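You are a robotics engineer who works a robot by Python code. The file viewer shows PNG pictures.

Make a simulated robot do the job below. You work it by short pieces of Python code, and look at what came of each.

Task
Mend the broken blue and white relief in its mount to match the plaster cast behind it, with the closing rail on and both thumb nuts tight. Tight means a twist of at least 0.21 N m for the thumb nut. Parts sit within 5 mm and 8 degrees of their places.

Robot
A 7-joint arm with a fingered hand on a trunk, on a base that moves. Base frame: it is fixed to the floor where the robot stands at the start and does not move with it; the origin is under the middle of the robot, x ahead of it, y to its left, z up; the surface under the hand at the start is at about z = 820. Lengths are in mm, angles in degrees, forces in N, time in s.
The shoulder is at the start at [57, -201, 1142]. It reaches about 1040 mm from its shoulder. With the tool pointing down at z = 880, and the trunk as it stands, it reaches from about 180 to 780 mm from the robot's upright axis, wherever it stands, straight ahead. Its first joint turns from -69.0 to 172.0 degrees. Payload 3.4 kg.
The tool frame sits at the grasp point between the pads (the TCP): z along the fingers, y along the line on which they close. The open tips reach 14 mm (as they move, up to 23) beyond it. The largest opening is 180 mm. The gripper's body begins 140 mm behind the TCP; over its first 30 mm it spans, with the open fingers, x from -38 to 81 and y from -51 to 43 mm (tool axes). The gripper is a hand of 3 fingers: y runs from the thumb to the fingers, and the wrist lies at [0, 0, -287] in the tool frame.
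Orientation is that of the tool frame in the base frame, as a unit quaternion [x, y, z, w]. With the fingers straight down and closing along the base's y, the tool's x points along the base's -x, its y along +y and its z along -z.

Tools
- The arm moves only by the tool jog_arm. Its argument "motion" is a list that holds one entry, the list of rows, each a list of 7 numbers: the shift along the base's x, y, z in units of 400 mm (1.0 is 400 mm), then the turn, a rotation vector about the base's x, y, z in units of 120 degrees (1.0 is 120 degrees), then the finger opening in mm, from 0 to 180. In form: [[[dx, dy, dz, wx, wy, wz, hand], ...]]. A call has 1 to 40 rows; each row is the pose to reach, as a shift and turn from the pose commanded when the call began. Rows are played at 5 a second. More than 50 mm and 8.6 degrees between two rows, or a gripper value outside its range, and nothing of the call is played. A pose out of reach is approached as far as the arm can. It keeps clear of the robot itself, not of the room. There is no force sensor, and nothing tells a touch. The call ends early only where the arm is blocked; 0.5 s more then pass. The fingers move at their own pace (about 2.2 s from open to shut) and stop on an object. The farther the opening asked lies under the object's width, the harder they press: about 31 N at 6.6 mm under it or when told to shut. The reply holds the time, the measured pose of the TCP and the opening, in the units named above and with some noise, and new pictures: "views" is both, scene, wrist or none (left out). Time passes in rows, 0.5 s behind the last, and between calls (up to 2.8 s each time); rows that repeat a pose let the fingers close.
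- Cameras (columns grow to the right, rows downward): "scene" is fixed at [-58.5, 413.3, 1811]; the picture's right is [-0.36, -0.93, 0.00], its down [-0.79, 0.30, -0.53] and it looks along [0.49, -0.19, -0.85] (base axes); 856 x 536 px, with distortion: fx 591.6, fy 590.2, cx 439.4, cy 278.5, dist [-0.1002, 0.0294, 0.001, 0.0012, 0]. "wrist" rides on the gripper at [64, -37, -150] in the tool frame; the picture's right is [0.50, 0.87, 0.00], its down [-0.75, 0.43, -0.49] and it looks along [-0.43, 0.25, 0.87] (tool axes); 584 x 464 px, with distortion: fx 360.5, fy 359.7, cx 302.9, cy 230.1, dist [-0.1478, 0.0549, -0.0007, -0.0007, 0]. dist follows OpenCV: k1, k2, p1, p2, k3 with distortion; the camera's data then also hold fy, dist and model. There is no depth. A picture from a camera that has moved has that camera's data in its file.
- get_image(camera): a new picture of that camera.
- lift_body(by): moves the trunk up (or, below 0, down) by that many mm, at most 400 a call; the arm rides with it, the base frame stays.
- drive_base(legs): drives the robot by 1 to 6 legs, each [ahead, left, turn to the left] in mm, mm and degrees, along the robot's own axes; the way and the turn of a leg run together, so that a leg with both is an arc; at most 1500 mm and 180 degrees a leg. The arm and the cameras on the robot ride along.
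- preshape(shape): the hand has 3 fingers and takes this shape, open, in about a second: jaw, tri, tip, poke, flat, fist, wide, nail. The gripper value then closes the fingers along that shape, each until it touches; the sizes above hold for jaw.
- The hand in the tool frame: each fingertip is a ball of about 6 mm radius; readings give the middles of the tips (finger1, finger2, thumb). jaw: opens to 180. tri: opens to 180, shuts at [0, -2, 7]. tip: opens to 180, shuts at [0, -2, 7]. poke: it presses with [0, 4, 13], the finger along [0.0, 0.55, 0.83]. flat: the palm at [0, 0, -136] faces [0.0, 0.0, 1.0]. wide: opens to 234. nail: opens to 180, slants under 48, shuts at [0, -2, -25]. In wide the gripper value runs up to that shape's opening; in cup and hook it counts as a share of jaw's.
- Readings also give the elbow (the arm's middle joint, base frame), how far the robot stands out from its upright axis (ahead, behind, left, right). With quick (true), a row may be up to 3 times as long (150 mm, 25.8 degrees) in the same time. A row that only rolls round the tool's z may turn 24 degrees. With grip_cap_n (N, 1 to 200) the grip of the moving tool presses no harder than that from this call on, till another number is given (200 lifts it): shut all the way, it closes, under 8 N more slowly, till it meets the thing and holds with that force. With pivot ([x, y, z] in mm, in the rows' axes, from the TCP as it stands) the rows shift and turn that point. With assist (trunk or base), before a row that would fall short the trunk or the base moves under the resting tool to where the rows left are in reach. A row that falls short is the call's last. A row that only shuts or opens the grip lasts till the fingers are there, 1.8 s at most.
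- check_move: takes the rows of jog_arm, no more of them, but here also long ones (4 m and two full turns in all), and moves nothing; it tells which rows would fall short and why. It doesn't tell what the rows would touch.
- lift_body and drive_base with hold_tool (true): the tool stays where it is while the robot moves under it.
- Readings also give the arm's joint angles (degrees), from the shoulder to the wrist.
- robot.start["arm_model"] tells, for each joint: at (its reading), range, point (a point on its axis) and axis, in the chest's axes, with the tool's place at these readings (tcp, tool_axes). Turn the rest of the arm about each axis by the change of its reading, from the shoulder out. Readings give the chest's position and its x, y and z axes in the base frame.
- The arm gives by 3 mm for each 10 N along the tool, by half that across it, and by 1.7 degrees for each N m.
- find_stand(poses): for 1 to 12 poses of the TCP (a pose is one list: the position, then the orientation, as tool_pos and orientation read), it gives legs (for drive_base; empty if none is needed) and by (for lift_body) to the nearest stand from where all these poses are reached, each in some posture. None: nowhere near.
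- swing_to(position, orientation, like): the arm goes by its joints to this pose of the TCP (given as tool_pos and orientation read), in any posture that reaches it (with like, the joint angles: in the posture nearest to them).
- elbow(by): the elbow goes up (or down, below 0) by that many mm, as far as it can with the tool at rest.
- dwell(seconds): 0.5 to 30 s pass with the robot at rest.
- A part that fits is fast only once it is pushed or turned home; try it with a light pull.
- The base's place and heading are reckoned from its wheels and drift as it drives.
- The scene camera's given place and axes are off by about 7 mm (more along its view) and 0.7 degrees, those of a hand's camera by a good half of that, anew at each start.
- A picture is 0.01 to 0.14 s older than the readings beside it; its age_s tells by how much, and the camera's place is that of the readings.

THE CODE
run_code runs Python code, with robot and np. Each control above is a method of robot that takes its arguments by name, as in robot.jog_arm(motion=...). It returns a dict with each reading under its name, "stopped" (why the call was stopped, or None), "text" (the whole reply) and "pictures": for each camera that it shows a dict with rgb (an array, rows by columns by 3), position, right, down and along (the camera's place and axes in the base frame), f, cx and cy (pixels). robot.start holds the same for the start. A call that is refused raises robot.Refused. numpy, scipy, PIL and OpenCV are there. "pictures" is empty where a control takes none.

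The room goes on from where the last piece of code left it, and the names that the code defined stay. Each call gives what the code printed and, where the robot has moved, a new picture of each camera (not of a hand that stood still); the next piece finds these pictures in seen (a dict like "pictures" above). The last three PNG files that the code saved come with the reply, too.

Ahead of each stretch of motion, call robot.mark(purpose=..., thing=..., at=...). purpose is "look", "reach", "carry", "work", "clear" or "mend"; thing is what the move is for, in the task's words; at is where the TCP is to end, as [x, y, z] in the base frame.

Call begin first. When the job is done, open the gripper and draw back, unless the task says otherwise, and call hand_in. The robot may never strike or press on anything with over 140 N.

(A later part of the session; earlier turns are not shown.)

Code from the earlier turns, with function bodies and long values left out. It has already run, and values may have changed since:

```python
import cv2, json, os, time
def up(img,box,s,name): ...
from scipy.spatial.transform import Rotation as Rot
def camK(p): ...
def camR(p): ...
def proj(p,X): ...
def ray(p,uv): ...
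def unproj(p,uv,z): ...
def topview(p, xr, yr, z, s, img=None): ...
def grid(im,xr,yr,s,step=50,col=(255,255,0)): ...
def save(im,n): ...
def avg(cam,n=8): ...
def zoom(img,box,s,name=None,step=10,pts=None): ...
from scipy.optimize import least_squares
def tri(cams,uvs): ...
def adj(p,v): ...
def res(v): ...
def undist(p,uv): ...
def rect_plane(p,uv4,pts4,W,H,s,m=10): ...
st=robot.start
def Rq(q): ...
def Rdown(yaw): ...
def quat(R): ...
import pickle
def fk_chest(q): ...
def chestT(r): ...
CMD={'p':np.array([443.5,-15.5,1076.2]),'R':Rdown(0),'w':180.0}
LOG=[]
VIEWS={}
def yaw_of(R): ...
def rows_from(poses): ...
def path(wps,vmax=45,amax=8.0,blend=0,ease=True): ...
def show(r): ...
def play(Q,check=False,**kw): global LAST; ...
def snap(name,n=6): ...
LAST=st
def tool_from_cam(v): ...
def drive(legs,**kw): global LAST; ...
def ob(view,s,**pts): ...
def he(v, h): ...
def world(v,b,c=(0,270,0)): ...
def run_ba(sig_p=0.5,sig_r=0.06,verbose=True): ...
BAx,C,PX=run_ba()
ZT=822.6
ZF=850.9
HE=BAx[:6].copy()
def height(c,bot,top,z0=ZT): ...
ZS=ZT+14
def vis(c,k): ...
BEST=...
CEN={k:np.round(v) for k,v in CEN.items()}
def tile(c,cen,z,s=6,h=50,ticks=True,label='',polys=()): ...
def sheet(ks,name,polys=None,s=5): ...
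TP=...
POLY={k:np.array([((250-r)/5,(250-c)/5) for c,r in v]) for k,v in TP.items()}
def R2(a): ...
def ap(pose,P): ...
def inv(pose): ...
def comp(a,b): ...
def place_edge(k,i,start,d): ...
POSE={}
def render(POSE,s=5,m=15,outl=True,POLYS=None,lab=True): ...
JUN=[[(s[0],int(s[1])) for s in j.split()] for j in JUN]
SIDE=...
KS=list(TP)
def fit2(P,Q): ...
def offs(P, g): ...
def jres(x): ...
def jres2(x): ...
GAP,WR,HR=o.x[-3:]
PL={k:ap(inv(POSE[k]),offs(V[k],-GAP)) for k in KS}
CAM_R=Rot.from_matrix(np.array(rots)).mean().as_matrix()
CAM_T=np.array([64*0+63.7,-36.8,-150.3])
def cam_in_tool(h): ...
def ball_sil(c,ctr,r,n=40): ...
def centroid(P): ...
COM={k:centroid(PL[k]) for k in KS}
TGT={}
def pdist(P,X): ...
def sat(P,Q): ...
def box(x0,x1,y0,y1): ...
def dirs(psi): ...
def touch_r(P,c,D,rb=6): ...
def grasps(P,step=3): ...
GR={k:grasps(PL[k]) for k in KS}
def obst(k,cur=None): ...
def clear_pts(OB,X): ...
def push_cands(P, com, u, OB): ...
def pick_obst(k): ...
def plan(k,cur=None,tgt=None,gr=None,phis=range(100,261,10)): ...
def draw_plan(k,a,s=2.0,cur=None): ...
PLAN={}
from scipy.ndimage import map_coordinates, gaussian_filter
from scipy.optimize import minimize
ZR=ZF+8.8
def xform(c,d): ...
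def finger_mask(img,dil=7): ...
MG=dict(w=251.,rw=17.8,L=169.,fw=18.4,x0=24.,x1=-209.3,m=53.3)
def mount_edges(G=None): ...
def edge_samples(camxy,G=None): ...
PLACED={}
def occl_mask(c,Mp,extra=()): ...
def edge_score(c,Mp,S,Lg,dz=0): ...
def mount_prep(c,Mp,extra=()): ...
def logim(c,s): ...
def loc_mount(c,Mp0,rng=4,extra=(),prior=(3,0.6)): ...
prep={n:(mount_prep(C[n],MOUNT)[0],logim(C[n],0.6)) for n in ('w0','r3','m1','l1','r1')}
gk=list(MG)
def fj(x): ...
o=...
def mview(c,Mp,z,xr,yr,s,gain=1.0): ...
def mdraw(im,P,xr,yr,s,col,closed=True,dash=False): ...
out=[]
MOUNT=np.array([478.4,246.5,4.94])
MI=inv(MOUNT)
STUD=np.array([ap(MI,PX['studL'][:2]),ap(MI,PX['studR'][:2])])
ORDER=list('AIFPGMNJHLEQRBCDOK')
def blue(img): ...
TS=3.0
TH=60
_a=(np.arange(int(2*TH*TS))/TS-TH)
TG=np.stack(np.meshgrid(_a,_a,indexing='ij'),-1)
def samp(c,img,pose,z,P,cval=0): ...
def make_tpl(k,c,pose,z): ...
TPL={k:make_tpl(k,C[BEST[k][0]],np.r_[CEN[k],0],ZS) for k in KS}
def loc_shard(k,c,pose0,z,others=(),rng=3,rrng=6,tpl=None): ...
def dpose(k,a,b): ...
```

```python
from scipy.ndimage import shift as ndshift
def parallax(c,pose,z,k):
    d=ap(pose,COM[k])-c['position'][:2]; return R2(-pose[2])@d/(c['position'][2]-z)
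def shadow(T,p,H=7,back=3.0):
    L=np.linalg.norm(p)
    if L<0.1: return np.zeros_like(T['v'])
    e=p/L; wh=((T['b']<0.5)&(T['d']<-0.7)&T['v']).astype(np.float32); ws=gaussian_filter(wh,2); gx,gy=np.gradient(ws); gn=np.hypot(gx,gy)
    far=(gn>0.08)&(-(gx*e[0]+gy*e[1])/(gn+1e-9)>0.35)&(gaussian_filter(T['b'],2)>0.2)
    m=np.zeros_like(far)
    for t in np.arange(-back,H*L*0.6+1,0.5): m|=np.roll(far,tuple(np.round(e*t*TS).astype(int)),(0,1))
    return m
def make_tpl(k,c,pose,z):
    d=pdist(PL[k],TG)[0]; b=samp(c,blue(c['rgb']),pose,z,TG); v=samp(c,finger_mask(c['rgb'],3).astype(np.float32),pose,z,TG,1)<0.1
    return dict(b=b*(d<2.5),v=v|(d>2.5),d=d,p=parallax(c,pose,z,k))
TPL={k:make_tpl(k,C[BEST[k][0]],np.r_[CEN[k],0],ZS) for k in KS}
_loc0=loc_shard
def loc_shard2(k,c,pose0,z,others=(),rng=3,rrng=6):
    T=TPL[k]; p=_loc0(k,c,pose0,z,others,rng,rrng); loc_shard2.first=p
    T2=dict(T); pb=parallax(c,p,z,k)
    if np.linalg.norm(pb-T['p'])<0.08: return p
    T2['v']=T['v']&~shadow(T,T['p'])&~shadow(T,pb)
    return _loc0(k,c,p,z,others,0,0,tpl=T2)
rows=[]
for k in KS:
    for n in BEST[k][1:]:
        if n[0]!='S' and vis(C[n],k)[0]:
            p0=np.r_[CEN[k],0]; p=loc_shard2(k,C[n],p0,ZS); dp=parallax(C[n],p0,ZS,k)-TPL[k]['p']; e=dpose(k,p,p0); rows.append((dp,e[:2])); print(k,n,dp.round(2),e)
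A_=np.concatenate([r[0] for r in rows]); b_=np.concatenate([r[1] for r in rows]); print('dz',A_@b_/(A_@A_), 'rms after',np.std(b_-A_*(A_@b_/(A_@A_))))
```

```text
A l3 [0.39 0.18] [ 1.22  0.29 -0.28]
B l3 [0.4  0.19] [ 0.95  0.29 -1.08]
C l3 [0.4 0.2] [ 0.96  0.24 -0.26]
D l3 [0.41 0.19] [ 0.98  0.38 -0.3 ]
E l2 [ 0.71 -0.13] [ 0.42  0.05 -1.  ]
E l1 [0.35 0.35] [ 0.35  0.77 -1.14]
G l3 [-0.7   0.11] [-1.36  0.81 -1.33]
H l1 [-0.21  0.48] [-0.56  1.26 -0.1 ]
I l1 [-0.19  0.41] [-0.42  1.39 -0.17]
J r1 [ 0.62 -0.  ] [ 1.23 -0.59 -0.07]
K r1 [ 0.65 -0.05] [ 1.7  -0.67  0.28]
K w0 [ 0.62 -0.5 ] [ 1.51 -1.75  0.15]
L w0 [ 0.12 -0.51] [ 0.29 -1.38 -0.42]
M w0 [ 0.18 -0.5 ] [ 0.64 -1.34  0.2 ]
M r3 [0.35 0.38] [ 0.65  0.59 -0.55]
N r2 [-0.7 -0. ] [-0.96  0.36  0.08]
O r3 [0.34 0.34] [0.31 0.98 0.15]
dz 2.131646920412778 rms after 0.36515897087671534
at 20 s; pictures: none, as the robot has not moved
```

```python
for nm,fn in (('outline',lambda T:(T['d']>-2.5)&(gaussian_filter(((T['b']<0.5)&(T['d']<-1.5)).astype(float),4)<0.08)),('inner',lambda T:T['d']<-2)):
    rows=[]
    for k,n in (('B','l3'),('C','l3'),('D','l3'),('E','l1'),('H','l1'),('K','r1'),('K','w0'),('L','w0'),('M','w0'),('M','r3'),('O','r3')):
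        T=dict(TPL[k]); T['v']=T['v']&fn(T); p0=np.r_[CEN[k],0]; p=_loc0(k,C[n],p0,ZS,(),0,0,tpl=T); dp=parallax(C[n],p0,ZS,k)-T['p']; rows.append((dp,dpose(k,p,p0)[:2]))
    A_=np.concatenate([r[0] for r in rows]); b_=np.concatenate([r[1] for r in rows]); print(nm,'dz',A_@b_/(A_@A_), 'rms after',np.std(b_-A_*(A_@b_/(A_@A_))))
# wall height: rectify one oblique view of straight walls at table level and at face level
ims=[]
for k,n in (('M','r3'),('I','l1'),('A','l4')):
    ims.append(np.vstack([tile(C[n],CEN[k],z,s=5,h=45,ticks=False,label=f'{k} {z-ZT:.0f}',polys=[(PL[k]+CEN[k],(0,255,0))]) for z in (ZT,ZS)]))
save(np.hstack(ims),'a.png')
```

```text
outline dz 2.2315658786267614 rms after 0.22233715977126928
inner dz 3.2321054431876446 rms after 0.22159861269929806
at 20 s; pictures: a.png
```

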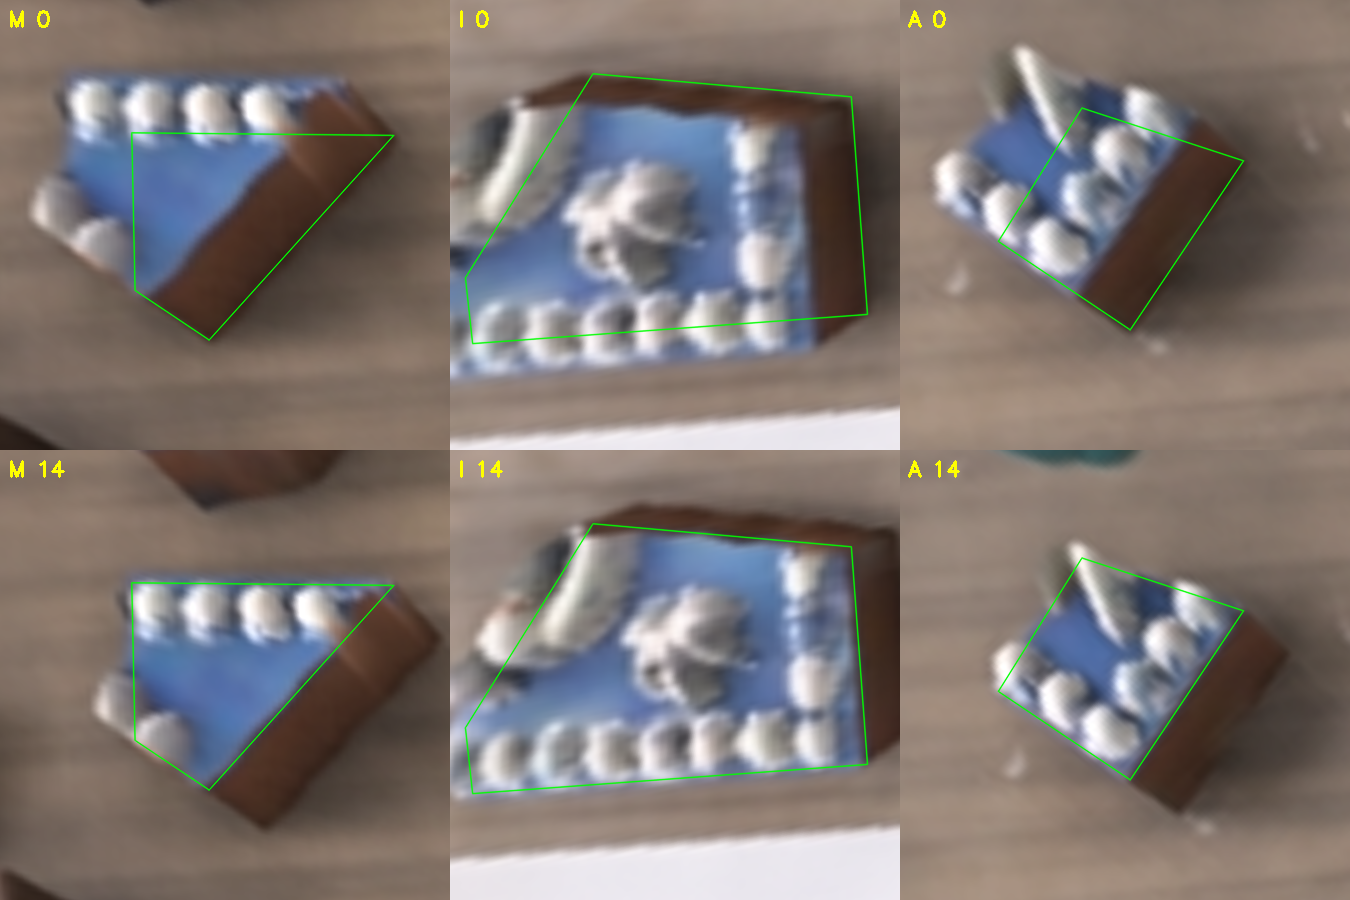

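```python
HF=16.3; ZS_old=ZS; ZS=ZT+HF
for k in KS:
    c=C[BEST[k][0]]; P=np.array([((250-r)/5,(250-cc_)/5) for cc_,r in TP[k]])+CEN[k]
    POLY[k]=unproj(c,proj(c,np.c_[P,np.full(len(P),ZS_old)]),ZS)[:,:2]-CEN[k]
o=least_squares(jres2,np.r_[np.concatenate([POSE[k] for k in KS]),0.3,WR,HR],loss='soft_l1',f_scale=0.5); print(o.x[-3:],o.cost); jres2(o.x)
GAP,WR,HR=o.x[-3:]
for i,k in enumerate(KS): POSE[k]=o.x[3*i:3*i+3]
V={k:v.copy() for k,v in jres2.V.items()}
for j,m in zip(JUN,jres2.J):
    for k,i in j: V[k][i]=m
for s,(ax,val) in {'top':(0,GAP),'bot':(0,-HR-GAP),'left':(1,GAP),'right':(1,-WR-GAP)}.items():
    for t in SIDE[s].split(): V[t[0]][int(t[1])][ax]=val
PL={k:ap(inv(POSE[k]),offs(V[k],-GAP)) for k in KS}; COM={k:centroid(PL[k]) for k in KS}
cs=np.array([ap(POSE[k],COM[k]) for k in KS]); sx=169.3-HR; sy=251.2-WR
for k,c in zip(KS,cs):
    fx=np.clip((-c[0]-25)/(HR-45),0,1); fy=np.clip((-c[1]-22)/(WR-42),0,1)
    TGT[k]=POSE[k]+np.r_[-0.5-fx*(sx-0.5),-0.6-fy*(sy-1.2),0]
print({k+j:round(sat(ap(TGT[k],PL[k]),ap(TGT[j],PL[j])),1) for k in KS for j in KS if k<j and sat(ap(TGT[k],PL[k]),ap(TGT[j],PL[j]))<3})
TPL={k:make_tpl(k,C[BEST[k][0]],np.r_[CEN[k],0],ZS) for k in KS}
GR={k:grasps(PL[k]) for k in KS}
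for k in ORDER:
    r=plan(k)
    if r: PLAN[k]=r[0]; a=r[0]; print(k,round(a['cost']),'psi',a['g']['psi'],'al',round(a['g']['al']),'vm',round(a['g']['vm']),'pc',round(a['g']['pc']),'phi',a['phi'],'d',a['d'],'mu',round(a['p']['mu']),'arm',round(a['p']['arm']),'rot',round(TGT[k][2]+MOUNT[2]))
    else: print(k,'none'); PLAN.pop(k,None)
print([(g['psi'],round(g['al']),round(g['vm'],1),round(g['r'],1)) for g in GR['A'] if g['al']<42])
pickle.dump((PL,COM,TGT,CEN,TPL,MOUNT,MG,HE,CAM_T,CAM_R),open('model.pkl','wb'))
```

```text
[1.86638872e-01 2.46356774e+02 1.65952866e+02] 9.280110281158208
{'AL': np.float64(1.1), 'AM': np.float64(0.9), 'BC': np.float64(1.3), 'BG': np.float64(1.3), 'BJ': np.float64(1.4), 'BK': np.float64(1.3), 'BR': np.float64(1.1), 'CG': np.float64(1.8), 'CK': np.float64(1.4), 'CP': np.float64(1.1), 'DO': np.float64(1.3), 'DQ': np.float64(1.5), 'EH': np.float64(1.4), 'EJ': np.float64(1.3), 'EN': np.float64(1.7), 'EO': np.float64(1.7), 'EQ': np.float64(1.4), 'ER': np.float64(1.3), 'FG': np.float64(1.7), 'FI': np.float64(1.3), 'FJ': np.float64(1.6), 'FN': np.float64(1.3), 'GI': np.float64(1.5), 'GJ': np.float64(1.4), 'GP': np.float64(1.4), 'HL': np.float64(1.4), 'HM': np.float64(0.9), 'HN': np.float64(1.2), 'HQ': np.float64(1.8), 'IP': np.float64(2.4), 'JN': np.float64(1.5), 'JR': np.float64(1.4), 'KO': np.float64(1.4), 'KR': np.float64(1.2), 'LM': np.float64(1.2), 'LQ': np.float64(1.3), 'OQ': np.float64(1.7), 'OR': np.float64(1.3)}
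A 110 psi 57.0 al 29 vm 4 pc 27 phi 230 d 38 mu 19 arm 8 rot -141
I 79 psi 57.0 al 29 vm 16 pc 43 phi 110 d 32 mu 10 arm 19 rot 91
F none
P 81 psi 0.0 al 28 vm 18 pc 50 phi 100 d 30 mu 11 arm 13 rot 236
G 75 psi 21.0 al 18 vm 7 pc 109 phi 130 d 30 mu 12 arm 12 rot 139
M 73 psi 72.0 al 17 vm 11 pc 2 phi 230 d 46 mu 13 arm 12 rot 6
N 82 psi 9.0 al 24 vm 4 pc 58 phi 160 d 32 mu 10 arm 19 rot -58
J 51 psi 72.0 al 12 vm 7 pc 63 phi 140 d 38 mu 10 arm 16 rot 177
H 90 psi 21.0 al 26 vm 11 pc 64 phi 160 d 46 mu 16 arm 10 rot 132
L none
E 51 psi 18.0 al 14 vm 7 pc 40 phi 160 d 32 mu 9 arm 17 rot -5
Q 72 psi 27.0 al 15 vm 12 pc 61 phi 190 d 32 mu 18 arm 16 rot 100
R 64 psi 48.0 al 14 vm 6 pc 14 phi 170 d 30 mu 15 arm 16 rot 31
B 89 psi 105.0 al 22 vm 8 pc 34 phi 190 d 46 mu 17 arm 10 rot 80
C 63 psi 96.0 al 12 vm 14 pc 45 phi 180 d 50 mu 12 arm 15 rot -73
D 70 psi 66.0 al 25 vm 8 pc 87 phi 240 d 34 mu 10 arm 17 rot -6
O 93 psi 21.0 al 19 vm 10 pc 109 phi 190 d 52 mu 21 arm 11 rot 271
K 80 psi 87.0 al 26 vm 8 pc 70 phi 180 d 36 mu 11 arm 13 rot -78
[(0.0, 34, np.float64(0.1), np.float64(25.7)), (3.0, 37, np.float64(1.3), np.float64(25.8)), (6.0, 40, np.float64(2.5), np.float64(26.0)), (21.0, 36, np.float64(0.0), np.float64(27.9)), (24.0, 24, np.float64(0.0), np.float64(28.2)), (27.0, 19, np.float64(0.0), np.float64(28.2)), (30.0, 32, np.float64(0.0), np.float64(28.0)), (45.0, 41, np.float64(2.0), np.float64(25.8)), (48.0, 38, np.float64(2.6), np.float64(25.5)), (51.0, 35, np.float64(3.3), np.float64(25.3)), (54.0, 32, np.float64(3.9), np.float64(25.2)), (57.0, 29, np.float64(4.1), np.float64(25.2)), (60.0, 32, np.float64(2.5), np.float64(25.2)), (63.0, 35, np.float64(0.8), np.float64(25.3)), (66.0, 30, np.float64(0.0), np.float64(25.4)), (69.0, 20, np.float64(0.0), np.float64(25.5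)), (72.0, 14, np.float64(0.0), np.float64(25.5)), (75.0, 11, np.float64(0.0), np.float64(25.4)), (78.0, 8, np.float64(0.0), np.float64(25.4)), (81.0, 12, np.float64(0.0), np.float64(25.3)), (84.0, 20, np.float64(0.0), np.float64(25.3)), (87.0, 29, np.float64(0.1), np.float64(25.2)), (90.0, 26, np.float64(1.2), np.float64(25.1)), (93.0, 23, np.float64(0.2), np.float64(25.0)), (96.0, 20, np.float64(0.0), np.float64(25.1)), (99.0, 17, np.float64(0.0), np.float64(25.1)), (102.0, 16, np.float64(0.0), np.float64(25.1)), (105.0, 19, np.float64(0.0), np.float64(25.2)), (108.0, 22, np.float64(0.0), np.float64(25.3)), (111.0, 25, np.float64(0.0), np.float64(25.4)), (114.0, 28, np.float64(0.0), np.float64(25.5)), (117.0, 31, np.float64(0.0), np.float64(25.6))]
at 20 s; pictures: none, as the robot has not moved
```

```python
CAM_T=np.array([63.8,-36.7,-150.5])
b=BAx[6:9]; DRIFT=np.r_[np.array([0,270.])+b[:2]-R2(b[2])@np.array([0,270.]),b[2]]
MREP=comp(inv(DRIFT),MOUNT)
NV=[0]
def sync(n=4):
    global CUR,HAND
    NV[0]+=1; v,_=avg('wrist',n); p,R=tool_from_cam(v); y=yaw_of(R); y+=360*round((CMD['yaw']-y)/360)
    e=np.r_[p-CMD['p'],y-CMD['yaw']]; CMD.update(p=p,yaw=y,R=Rdown(y)); CUR=he(v,HE); CUR['tool']=(p,R); CUR['tips']=LAST['fingertips']; HAND=np.r_[p[:2],y]
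    ALL.append(CUR); print('  sync',p.round(1),round(y,2),'err',e.round(1),'tilt',np.degrees(R[:2,2]).round(2)); return CUR
ALL=[]
def show(r):
    print('t',r['time_s'],'pos',r['tool_pos'],'w',r['width'],'q',np.round(r['joint angles']).astype(int).tolist(),'' if not r['stopped'] else 'STOP '+str(r['stopped']))
def go(wps,blend=1,check=True,vmax=45,amax=8.0,pre=None,post=None,**kw):
    Q=(pre or [])+path(wps,vmax,amax,blend)+(post or [])
    return run(Q,check,**kw)
def run(Q,check=True,**kw):
    if check:
        rows=rows_from([(q[:3],Rdown(q[3]),np.clip(q[4],0,180)) for q in Q[:40]]); t=robot.check_move(motion=[rows])['text']
        if not t.startswith('every'): raise RuntimeError(t)
    r=play(Q,**kw)
    if r['stopped']: raise RuntimeError(r['text'])
    return r
def base_to(x,y,h,hold=False):
    b=np.array(LAST['robot x, y, heading']); dh=h-b[2]; v=R2(-(b[2]+dh/2))@(np.array([x,y])-b[:2])/np.sinc(dh/360)
    r=drive([[float(v[0]),float(v[1]),float(dh)]],**({'hold_tool':True} if hold else {})); print('base',r['robot x, y, heading'],r['stands out'])
    if r['stopped']: raise RuntimeError(r['text'])
    return r
def wpose(k): return comp(comp(MREP,inv(MOUNT)),np.r_[CEN[k],0])
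def wof(r): return 2*(r-6)
def ov(k,c,pose,z,s=5,h=48,tips=True,more=()):
    cen=ap(pose,COM[k]); polys=[(ap(pose,PL[k]),(0,255,0))]+list(more)
    t=np.linspace(0,2*np.pi,16)[:,None]
    return tile(c,cen,z,s=s,h=h,ticks=False,label=k,polys=polys)
ZG=ZT+15.8
def hover(k,yaw,via=(),z=888,extra=44,g=None):
    g=g or PLAN[k]['g']; p=wpose(k); xy=ap(p,g['c']); assert abs((yaw-g['psi']+60)%120-60)<2
    robot.mark(purpose='reach',thing='shard of the relief',at=[float(xy[0]),float(xy[1]),ZG])
    w=wof(g['r'])+extra
    go([(a,y,w if ww is None else ww) for a,y,ww in via]+[(np.r_[xy,z],yaw+p[2],w)])
    return see_pick(k)
def see_pick(k,rng=3):
    global SP
    c=sync(); p0=wpose(k); SP=loc_shard(k,c,p0,ZS+0.3,rng=rng); print('  shard off by',dpose(k,SP,p0),round(loc_shard.rms,2)); im=ov(k,c,SP,ZS); save(im,'a.png'); return im
g=PLAN['A']['g']; xy=ap(wpose('A'),g['c'])
robot.mark(purpose='reach',thing='shard of the relief',at=[float(xy[0]),float(xy[1]),ZG])
base_to(-18,328,35,hold=True); sync(1)
hover('A',57);
```

```text
t 25.0 pos [661.0, 454.7, 944.9] w 179.7 q [113, 49, -98, 98, 101, -92, -21] 
base [-14.2, 326.1, 33.9] [738.0, 289.0, 271.0, 554.0]
  sync [661.4 453.4 944.9] 13.82 err [  1.4 -16.6  -0.1  -1.2] tilt [-0.24  0.33]
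t 27.2 pos [753.2, 609.5, 887.4] w 72.0 q [102, 16, -95, 45, 96, -91, -85] 
  sync [753.4 608.9 887.4] 57.12 err [ 1.7  1.2 -0.6 -0. ] tilt [-0.57  0.31]
  shard off by [ 5.83 -0.96 -0.49] 0.47
at 27 s; pictures: scene, wrist, a.png
```

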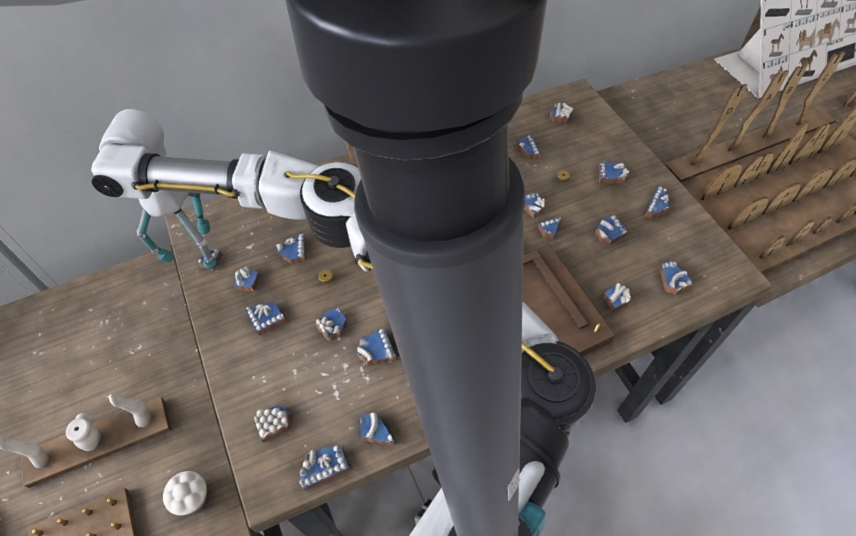

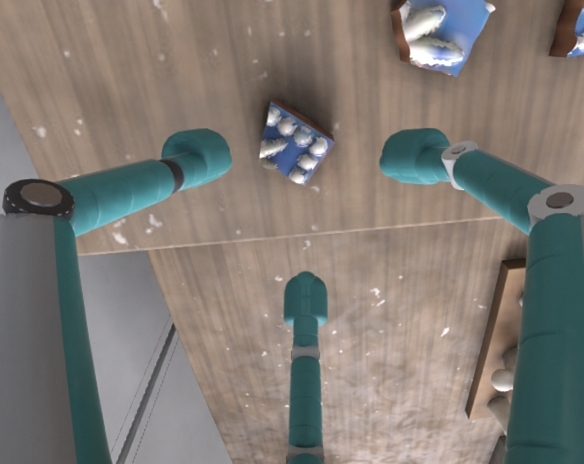

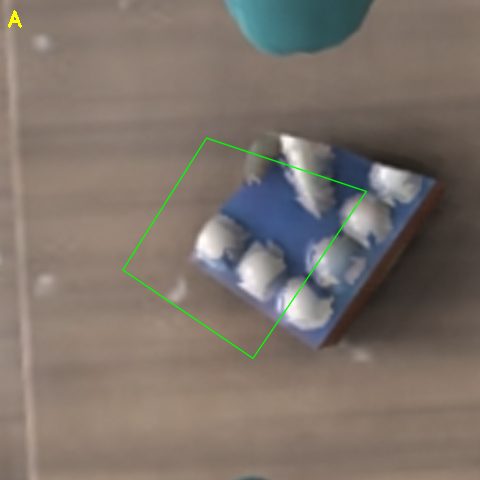

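```python
def coarse(k,c,p0,z,rng=24,rr=(0,),others=()):
    T=TPL[k]; sel=(T['d']<3.5)&T['v']; m=np.zeros_like(sel); m[::5,::5]=True; sel=sel&m; P=TG[sel]; tb=gaussian_filter(T['b'],3)[sel]
    Bs=gaussian_filter(blue(c['rgb']),2.5); bad=finger_mask(c['rgb'],2).astype(np.float32); best=[]
    for t in rr:
        for x in np.arange(-rng,rng+.1,2):
            for y in np.arange(-rng,rng+.1,2):
                th=p0[2]+t; p=np.r_[ap(p0,COM[k])+[x,y]-R2(th)@COM[k],th]; e=(samp(c,Bs,p,z,P)-tb)**2; bd=samp(c,bad,p,z,P,1)>0.1
                best.append((np.where(bd,0.12,e).mean(),*p))
    return np.array(min(best)[1:])
def see_pick(k,rng=24,new=True):
    global SP
    c=sync() if new else CUR; p0=wpose(k); SP=loc_shard(k,c,coarse(k,c,p0,ZS+0.3,rng),ZS+0.3,rng=1.5); print('  shard off by',dpose(k,SP,p0),round(loc_shard.rms,2)); im=ov(k,c,SP,ZS); save(im,'a.png'); return im
see_pick('A',new=False)
s,_=avg('scene',10); zoom(s['rgb'],(80,150,260,300),5,'b.png',step=0); print(LAST['fingertips'])
```

```text
shard off by [  7.4  -15.46  -1.34] 0.15
[[35.0, 20.6, 7.4], [-34.5, 20.0, 7.8], [0.0, -42.8, 6.7]]
at 27 s; pictures: a.png, b.png
```

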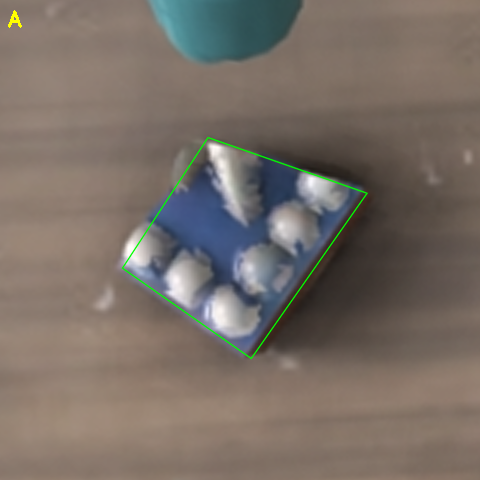

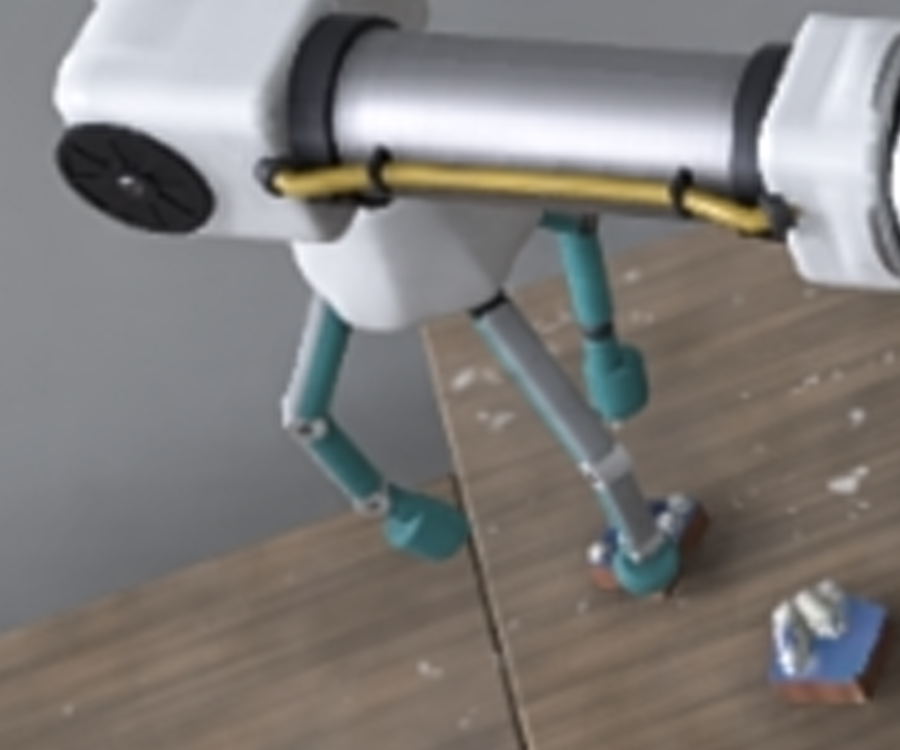

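```python
ct=cam_in_tool(HE)
def profile(img,tips,i,s=6,rr=(0,130),zr=(-60,35)):
    t=np.array(tips[i]); e=np.r_[t[:2]/np.linalg.norm(t[:2]),0]
    Rr,Z=np.meshgrid(np.arange(rr[0],rr[1],1/s),np.arange(zr[0],zr[1],1/s))
    uv=proj(ct,Rr[...,None]*e+Z[...,None]*np.array([0,0,1.])).astype(np.float32)
    im=cv2.remap(img,uv[...,0],uv[...,1],cv2.INTER_CUBIC)
    cv2.circle(im,(int((np.linalg.norm(t[:2])-rr[0])*s),int((t[2]-zr[0])*s)),6*s,(255,0,0),1)
    for z in (0,14,23): cv2.line(im,(0,int((z-zr[0])*s)),(im.shape[1],int((z-zr[0])*s)),(255,255,0),1)
    return im
a=np.hstack([profile(VIEWS['r2']['rgb'],st['fingertips'],i,s=5) for i in (0,2)]); b=np.hstack([profile(CUR['rgb'],LAST['fingertips'],i,s=5) for i in (0,2)])
save(np.vstack([a,b]),'a.png')
zoom(CUR['rgb'],(140,110,480,370),4,'b.png',step=20,pts=np.vstack([ball_sil(ct,np.array(t),6,16) for t in LAST['fingertips']]));
```

```text
at 27 s; pictures: a.png, b.png
```

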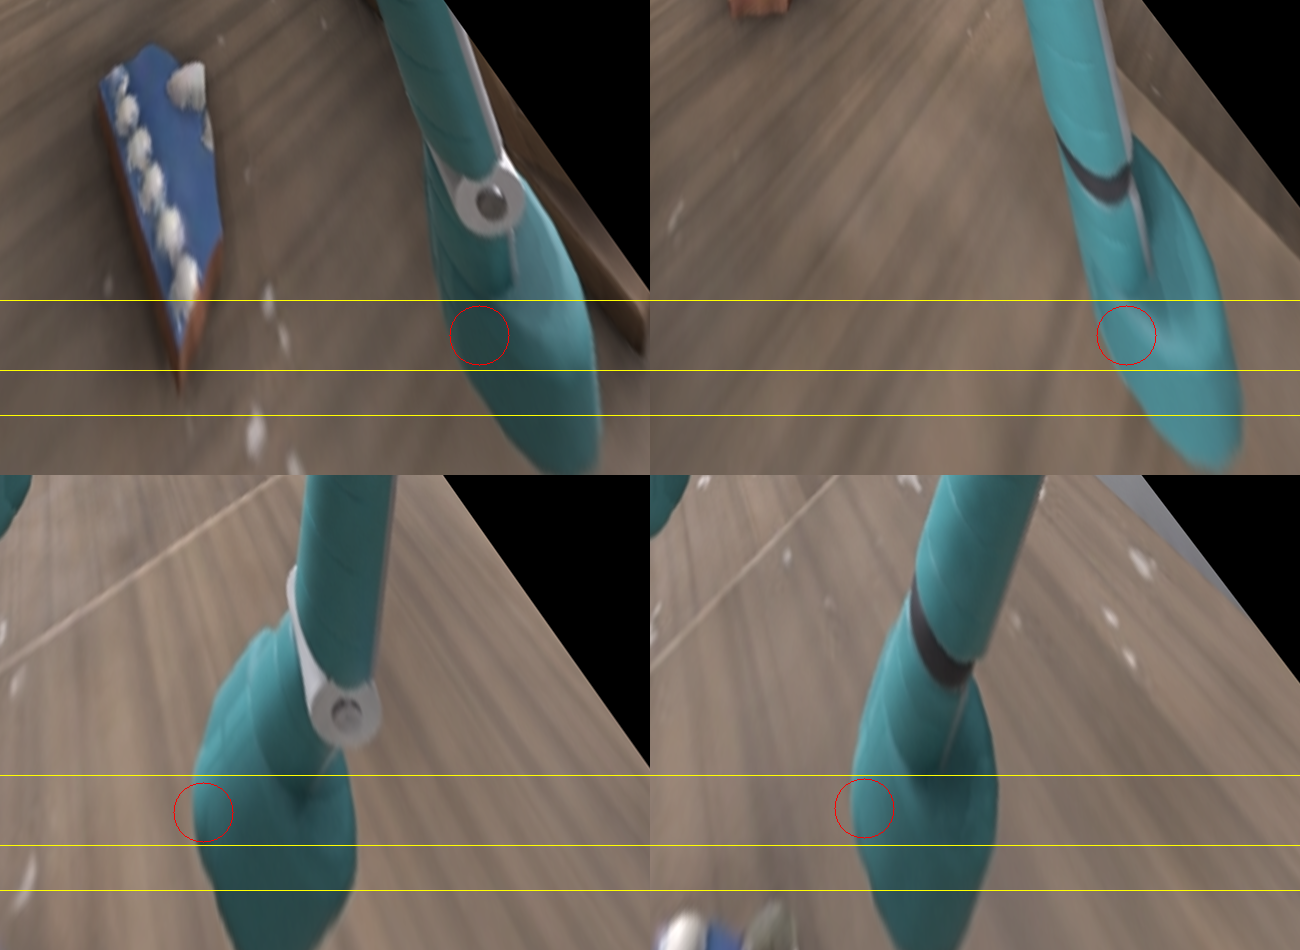

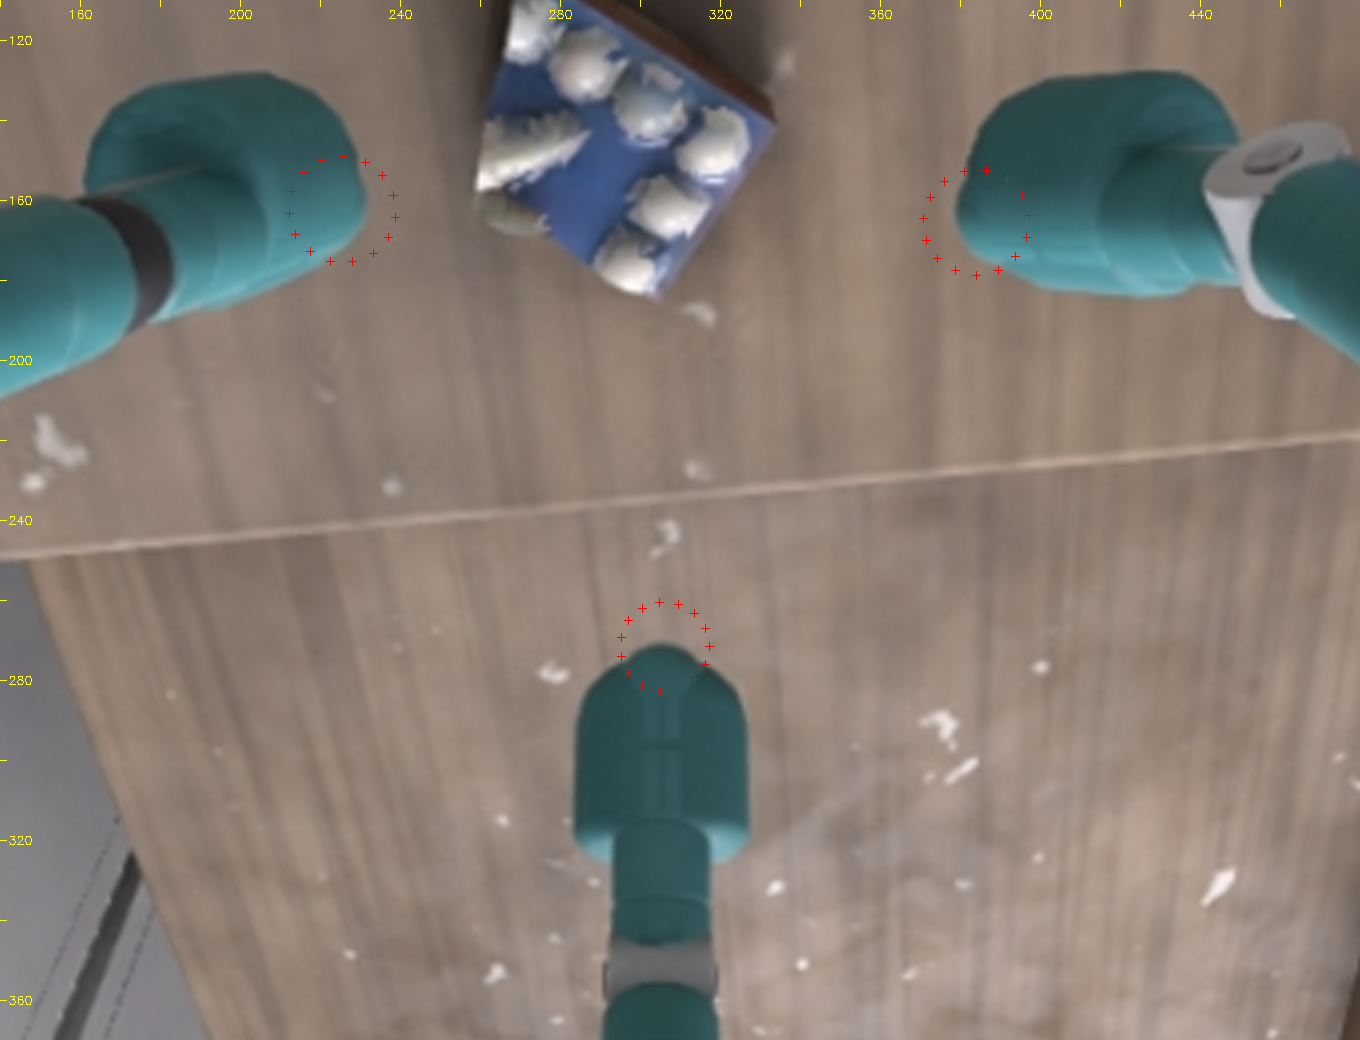

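```python
print(CMD['w'],LOG[-1]['text'][:400])
r=robot.dwell(seconds=0.5); LAST=r; print(r['width'],r['fingertips'],r['tool_pos'])
c=sync(); zoom(CUR['rgb'],(140,110,480,370),3,'b.png',step=20,pts=np.vstack([ball_sil(ct,np.array(t),6,16) for t in LAST['fingertips']]));
```

```text
82.31784057617186 time_s: 27.2
tool_pos: [753.2, 609.5, 887.4]
orientation: [-0.478, 0.878, 0.004, -0.004]
width: 72.0
shape: jaw
fingertips: [[35.0, 20.6, 7.4], [-34.5, 20.0, 7.8], [0.0, -42.8, 6.7]]
joint angles: [102.0, 16.1, -94.6, 44.6, 96.0, -91.0, -84.9]
elbow: [495.5, 340.8, 1170.8]
joints allow a turn about the tool's z of: [260.0, -80.0]
trunk travel left (down, up): [-251.0, 292.0]
robot x, y, heading: [
81.7 [[41.2, 23.7, 7.3], [-40.7, 23.9, 6.8], [-0.4, -47.0, 5.8]] [753.3, 610.0, 887.9]
  sync [753.5 609.4 887.7] 57.08 err [ 0.1  0.4  0.3 -0. ] tilt [-0.53  0.33]
at 28 s; pictures: scene, wrist, b.png
```

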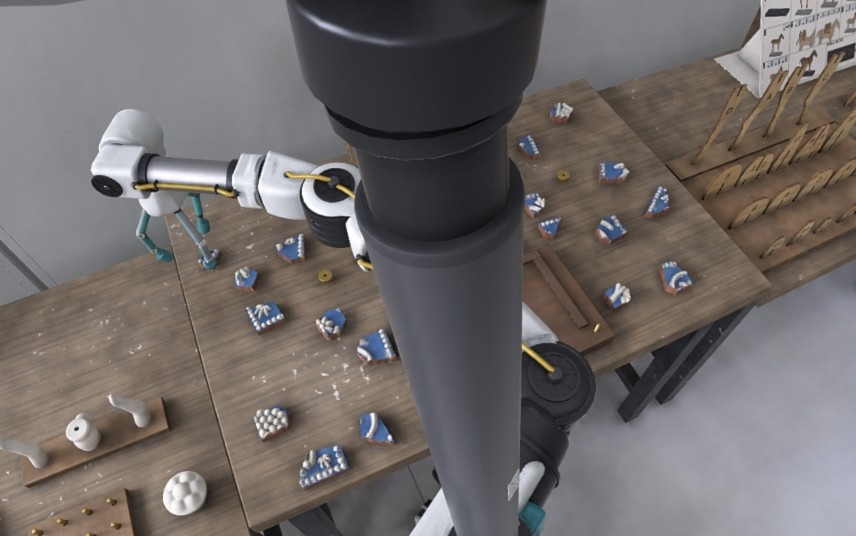

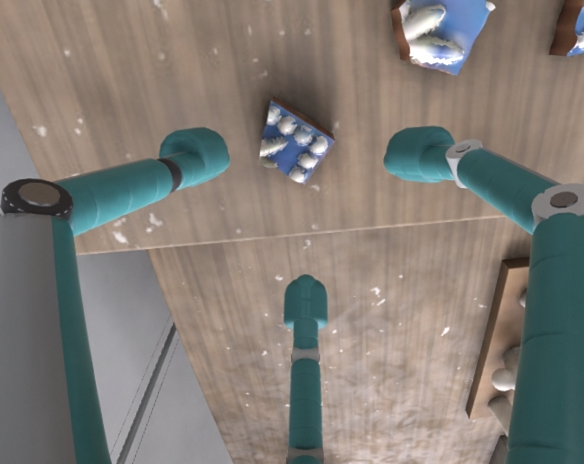

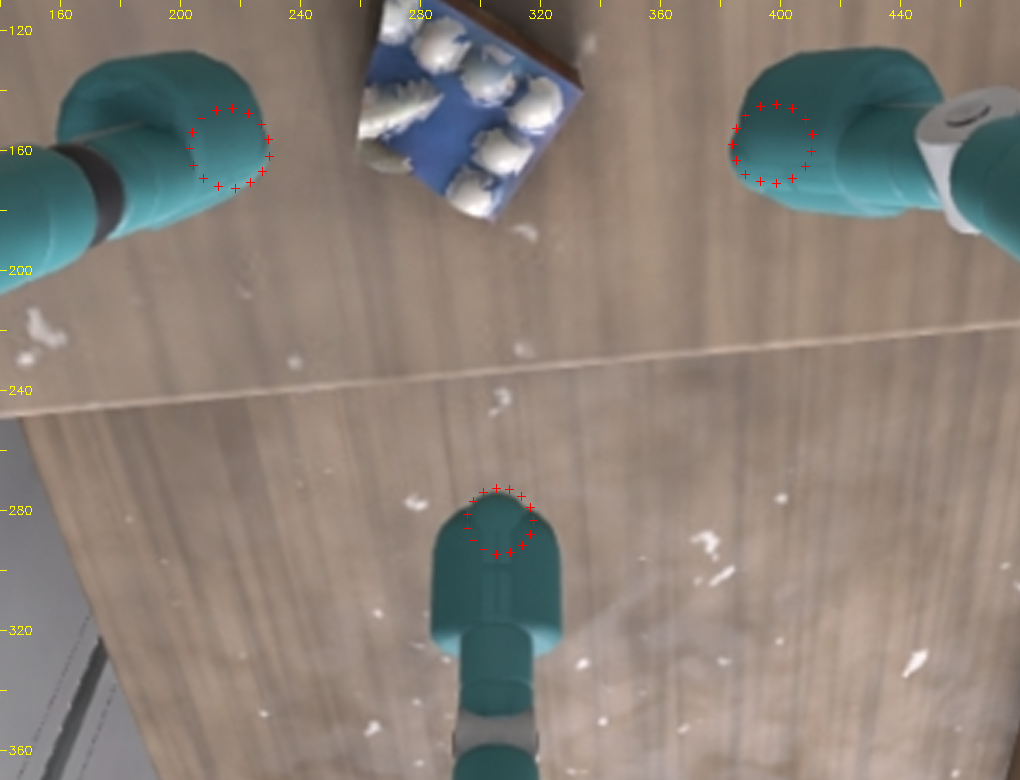

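```python
def teal_contour(img):
    f=img.astype(np.float32); t=(f[...,1]-f[...,0])/(f[...,1]+f[...,0]+1); t[(f[...,2]-f[...,1])/(f[...,2]+f[...,1]+1)>0.09]=-0.1
    t=cv2.resize(t,None,fx=4,fy=4,interpolation=cv2.INTER_CUBIC); m=(t>0.06).astype(np.uint8)
    cs,_=cv2.findContours(m,cv2.RETR_EXTERNAL,cv2.CHAIN_APPROX_NONE); return (np.vstack([c[:,0] for c in cs if len(c)>200])+0.5)/4-0.5
def sleeve_pts(t,beta,x):
    Rw,Rt,dl,s0,s1,fl=x; t=np.array(t); e=np.r_[t[:2]/np.linalg.norm(t[:2]),0]; z=np.array([0,0,1.]); b=np.radians(beta)
    ax=np.sin(b)*e-np.cos(b)*z; do=np.cos(b)*e+np.sin(b)*z; la=np.cross(ax,do); a=np.linspace(0,2*np.pi,48)[:,None]; P=[]
    for q in np.radians([0,22,45,68,90]):
        for s in (s0+fl*(1-np.sin(q)),s1-2.5*(1-np.sin(q))):
            f_=fl if s<(s0+s1)/2 else 2.5
            P.append(t+ax*s+do*dl+np.cos(a)*la*(Rw-f_*(1-np.cos(q)))+np.sin(a)*do*(Rt-f_*(1-np.cos(q))))
    return np.vstack(P),ax
def hull_d(U,pts):
    from scipy.spatial import ConvexHull
    eq=ConvexHull(U).equations; return (pts@eq[:,:2].T+eq[:,2]).max(1)
def sph(c,r):
    u=np.random.RandomState(0).randn(400,3); return c+r*u/np.linalg.norm(u,axis=1)[:,None]
data=[]
for img,tips,lims in ((VIEWS['r2']['rgb'],st['fingertips'],[lambda p:(p[:,0]>480)&(p[:,1]>70)&((p[:,1]<108)|((p[:,0]<512)&(p[:,1]<135))),lambda p:(abs(p[:,0]-305)<25)&(p[:,1]>330)&(p[:,1]<382),lambda p:(p[:,0]>55)&(p[:,0]<135)&(p[:,1]>70)&(p[:,1]<118)]),
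   (CUR['rgb'],LAST['fingertips'],[lambda p:(p[:,0]>375)&(p[:,0]<448)&(p[:,1]>120)&((p[:,1]<138)|(p[:,0]<435))&(p[:,1]<190),lambda p:(abs(p[:,0]-305)<25)&(p[:,1]>265)&(p[:,1]<326),lambda p:(p[:,0]>155)&(p[:,0]<235)&(p[:,1]>120)&((p[:,1]<152)|(p[:,0]>190))&(p[:,1]<190)])):
    cp=teal_contour(img); data.append([(tips[i],cp[l(cp)][::6]) for i,l in enumerate(lims)])
def fres(x):
    r=[]
    for j,D in enumerate(data):
        for t,pts in D:
            t=np.array(t)+x[8:11]; P,ax=sleeve_pts(t,x[6+j],x[:6]); d1=hull_d(proj(ct,P),pts); d2=hull_d(proj(ct,np.vstack([sph(t,6),sph(t+ax*30,6.3)])),pts); r.append(np.minimum(d1,d2))
    return np.concatenate(r+[x[8:11]*3])
o=least_squares(fres,[12,10,4,-1,20,5,10,35,0,0,0],loss='soft_l1',f_scale=0.7); print(o.x.round(1),np.std(o.fun)); SLV=o.x
for beta in (SLV[6],SLV[7],40,50,60):
    P,_=sleeve_pts([50,0,7],beta,SLV[:6]); print(round(beta),'lowest',P[:,2].max().round(1),'outer below z=-2:',(P[P[:,2]>-2,0].max()-50).round(1),'below z=5:',(P[P[:,2]>5,0].max()-50).round(1),'all',(P[:,0].max()-50).round(1))
zoom(CUR['rgb'],(140,110,480,370),3,'b.png',step=20,pts=np.vstack([(lambda U:U[cv2.convexHull(U.astype(np.float32),returnPoints=False)[::2,0]])(proj(ct,sleeve_pts(np.array(t)+SLV[8:],SLV[7],SLV[:6])[0])) for t in LAST['fingertips']]));
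```

```text
[11.8 11.3  4.9 -6.5 19.9 11.1 -1.5 28.3 -0.3 -0.1 -1.7] 1.0728870225595066
-2 lowest 13.4 outer below z=-2: 16.1 below z=5: 15.4 all 16.1
28 lowest 16.4 outer below z=-2: 22.8 below z=5: 16.4 all 22.8
40 lowest 17.8 outer below z=-2: 24.1 below z=5: 15.3 all 24.1
50 lowest 19.0 outer below z=-2: 24.6 below z=5: 24.6 all 24.6
60 lowest 20.1 outer below z=-2: 24.4 below z=5: 24.4 all 24.4
at 28 s; pictures: b.png
```

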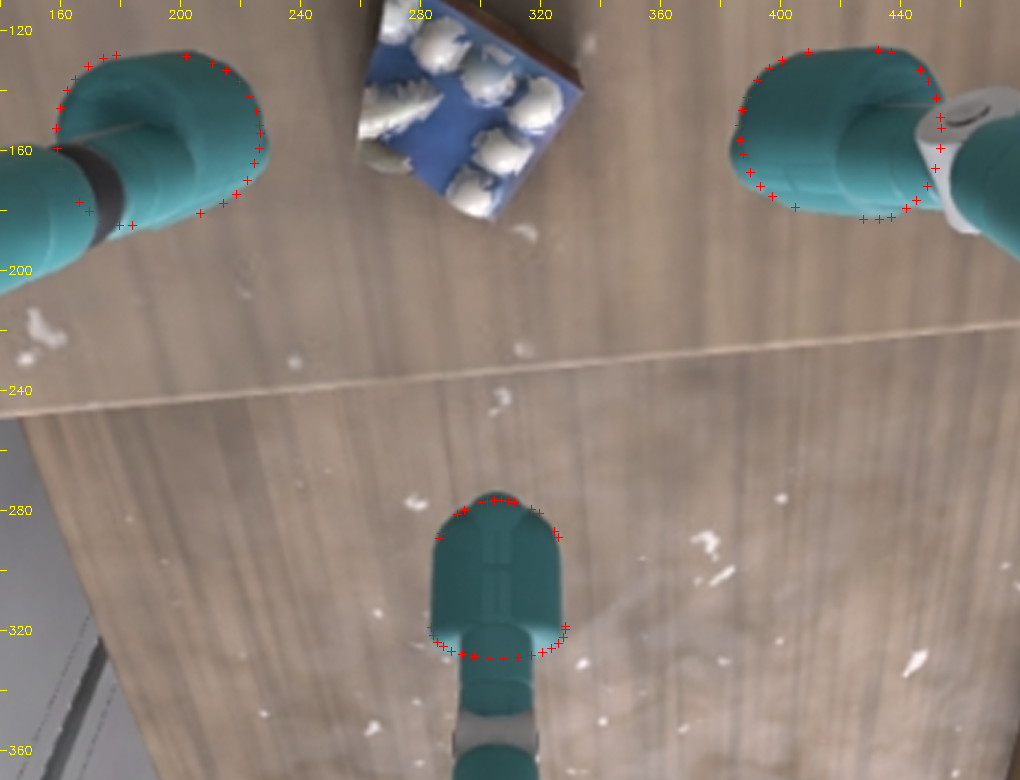

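```python
ZG=ZT+17.0
def grasp(k,g=None,extra=24,cap=12,zg=None):
    global INH,ZH,WG
    g=g or PLAN[k]['g']; xy=ap(SP,g['c']); yaw=g['psi']+SP[2]; yaw+=120*round((CMD['yaw']-yaw)/120); zg=zg or ZG
    w=wof(g['r'])+extra; d=np.linalg.norm(xy-CMD['p'][:2])
    robot.mark(purpose='reach',thing='shard of the relief',at=[float(xy[0]),float(xy[1]),float(zg)])
    Q=path([(np.r_[xy,zg+30],yaw,w),(np.r_[xy,zg],yaw,w)],vmax=16,blend=0.8)
    Q+=[Q[-1].copy(),np.r_[Q[-1][:4],0],np.r_[Q[-1][:4],0]]
    run(Q,grip_cap_n=cap); c=sync(); print('  tips',LAST['fingertips'],'expected w',round(wof(g['r']),1))
    p=loc_shard(k,c,SP,ZS+0.3,rng=3); print('  moved by',dpose(k,p,SP),round(loc_shard.rms,2))
    INH=comp(inv(HAND),p); ZH=CMD['p'][2]-ZT; WG=LAST['width']; im=ov(k,c,p,ZS); save(im,'a.png'); return p
grasp('A');
```

```text
t 31.0 pos [758.0, 591.9, 838.8] w 31.1 q [99, 19, -96, 49, 95, -87, -83] 
  sync [757.  589.6 839.4] 55.92 err [-2.2 -2.7 -0.2  0.1] tilt [-0.6   0.25]
  tips [[18.2, 9.2, 6.9], [-19.4, 8.7, 7.4], [0.2, -15.3, 5.0]] expected w 38.3
  moved by [-8.54  0.25  2.08] 0.16
at 31 s; pictures: scene, wrist, a.png
```

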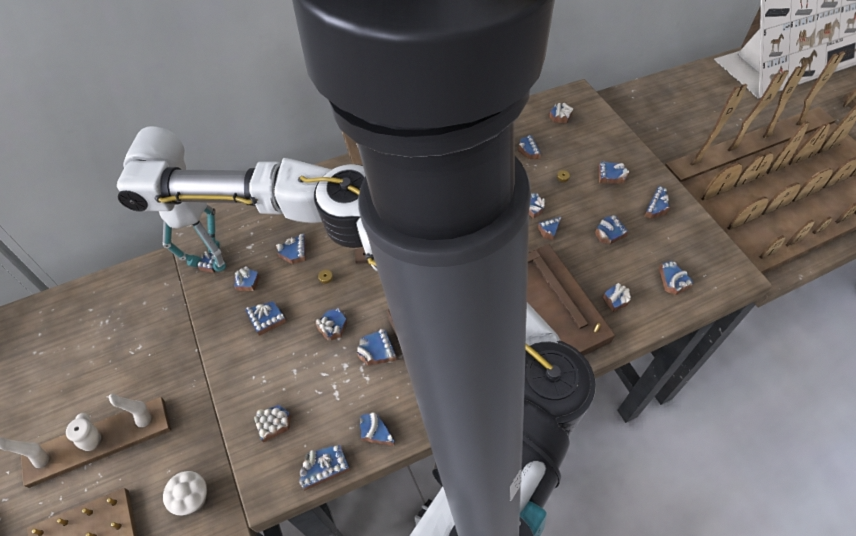

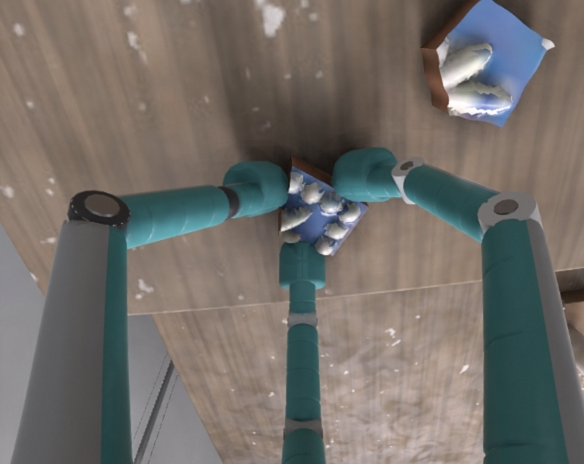

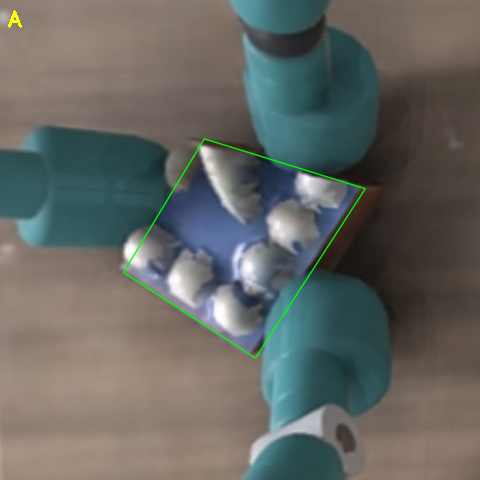

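```python
Pt=lambda:(ap(comp(HAND,INH),PL['A']))
tw=np.array(LAST['fingertips'])@CUR['tool'][1].T+CUR['tool'][0]; print(tw.round(1),pdist(Pt(),tw[:,:2])[0].round(1))
old=comp(HAND,INH)
c=sync(); p=loc_shard('A',c,old,ZS+0.3,rng=3); print(dpose('A',p,old))
t=np.linspace(0,2*np.pi,16)[:,None]
im=ov('A',c,p,ZS,s=7,h=40,more=[(q[:2]+6*np.c_[np.cos(t),np.sin(t)],(255,0,0)) for q in tw])
s,_=avg('scene',10); save(np.hstack([im,zoom(s['rgb'],(175,225,245,295),8,step=0)]),'a.png'); print(LAST['text'])
```

```text
[[739.1 579.7 832.6]
 [760.6 610.5 832. ]
 [769.5 580.9 834.2]] [1.  4.6 3.2]
  sync [757.  589.6 839.4] 55.92 err [0. 0. 0. 0.] tilt [-0.6   0.25]
[-0.03 -0.02 -0.01]
time_s: 31.0
tool_pos: [758.0, 591.9, 838.8]
orientation: [-0.469, 0.883, 0.004, -0.004]
width: 31.1
shape: jaw
fingertips: [[18.2, 9.2, 6.9], [-19.4, 8.7, 7.4], [0.2, -15.3, 5.0]]
joint angles: [98.7, 19.4, -96.3, 48.7, 95.4, -86.7, -83.1]
elbow: [506.6, 317.5, 1151.4]
joints allow a turn about the tool's z of: [260.0, -80.0]
trunk travel left (down, up): [-251.0, 292.0]
robot x, y, heading: [-14.2, 326.1, 33.9]
stands out: [843.0, 289.0, 271.0, 377.0]
chest position: [19.3, 347.4, 1143.9]
chest axes: [[0.8232, 0.5532, -0.1276], [-0.5573, 0.8303, 0.0034], [0.1078, 0.0683, 0.9918]]
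at 31 s; pictures: a.png
```

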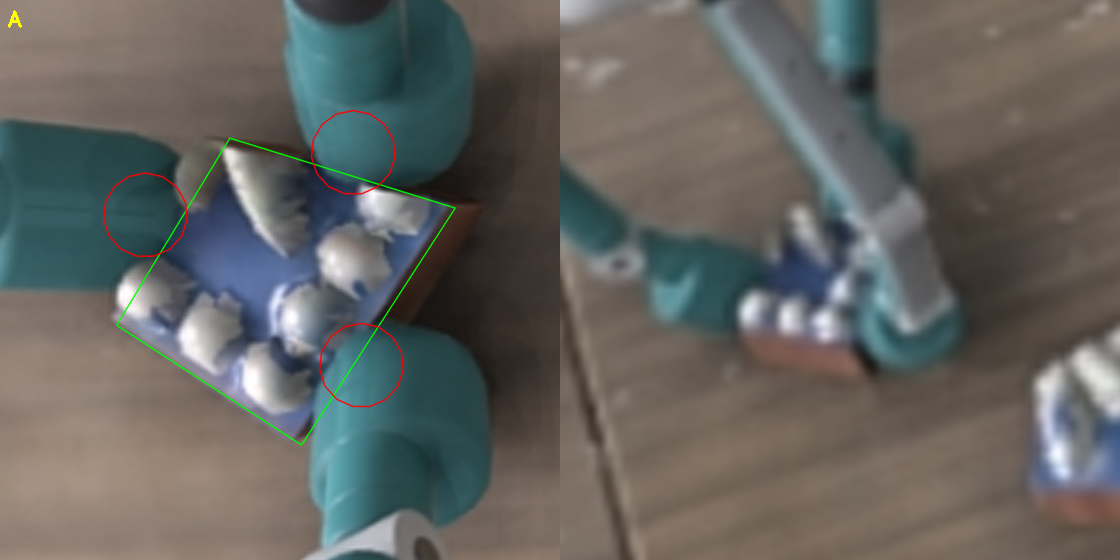

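```python
hullp=lambda U:U[cv2.convexHull(U.astype(np.float32),returnPoints=False)[::2,0]]
pts=np.vstack([hullp(proj(ct,sleeve_pts(np.array(t)+SLV[8:],45,SLV[:6])[0])) for t in LAST['fingertips']])
P3=ap(p,PL['A']); im=zoom(CUR['rgb'],(205,135,425,305),6,step=20,pts=pts)
for z,col in ((ZS,(0,255,0)),(ZT,(255,255,0))):
    cv2.polylines(im,[np.round((proj(CUR,np.c_[P3,np.full(4,z)])-[205,135])*6).astype(np.int32)],True,col,1)
for t_ in LAST['fingertips']: cv2.polylines(im,[np.round((ball_sil(ct,np.array(t_)+SLV[8:],6)-[205,135])*6).astype(np.int32)],True,(255,0,255),1)
save(im,'a.png')
```

```text
at 31 s; pictures: a.png
```

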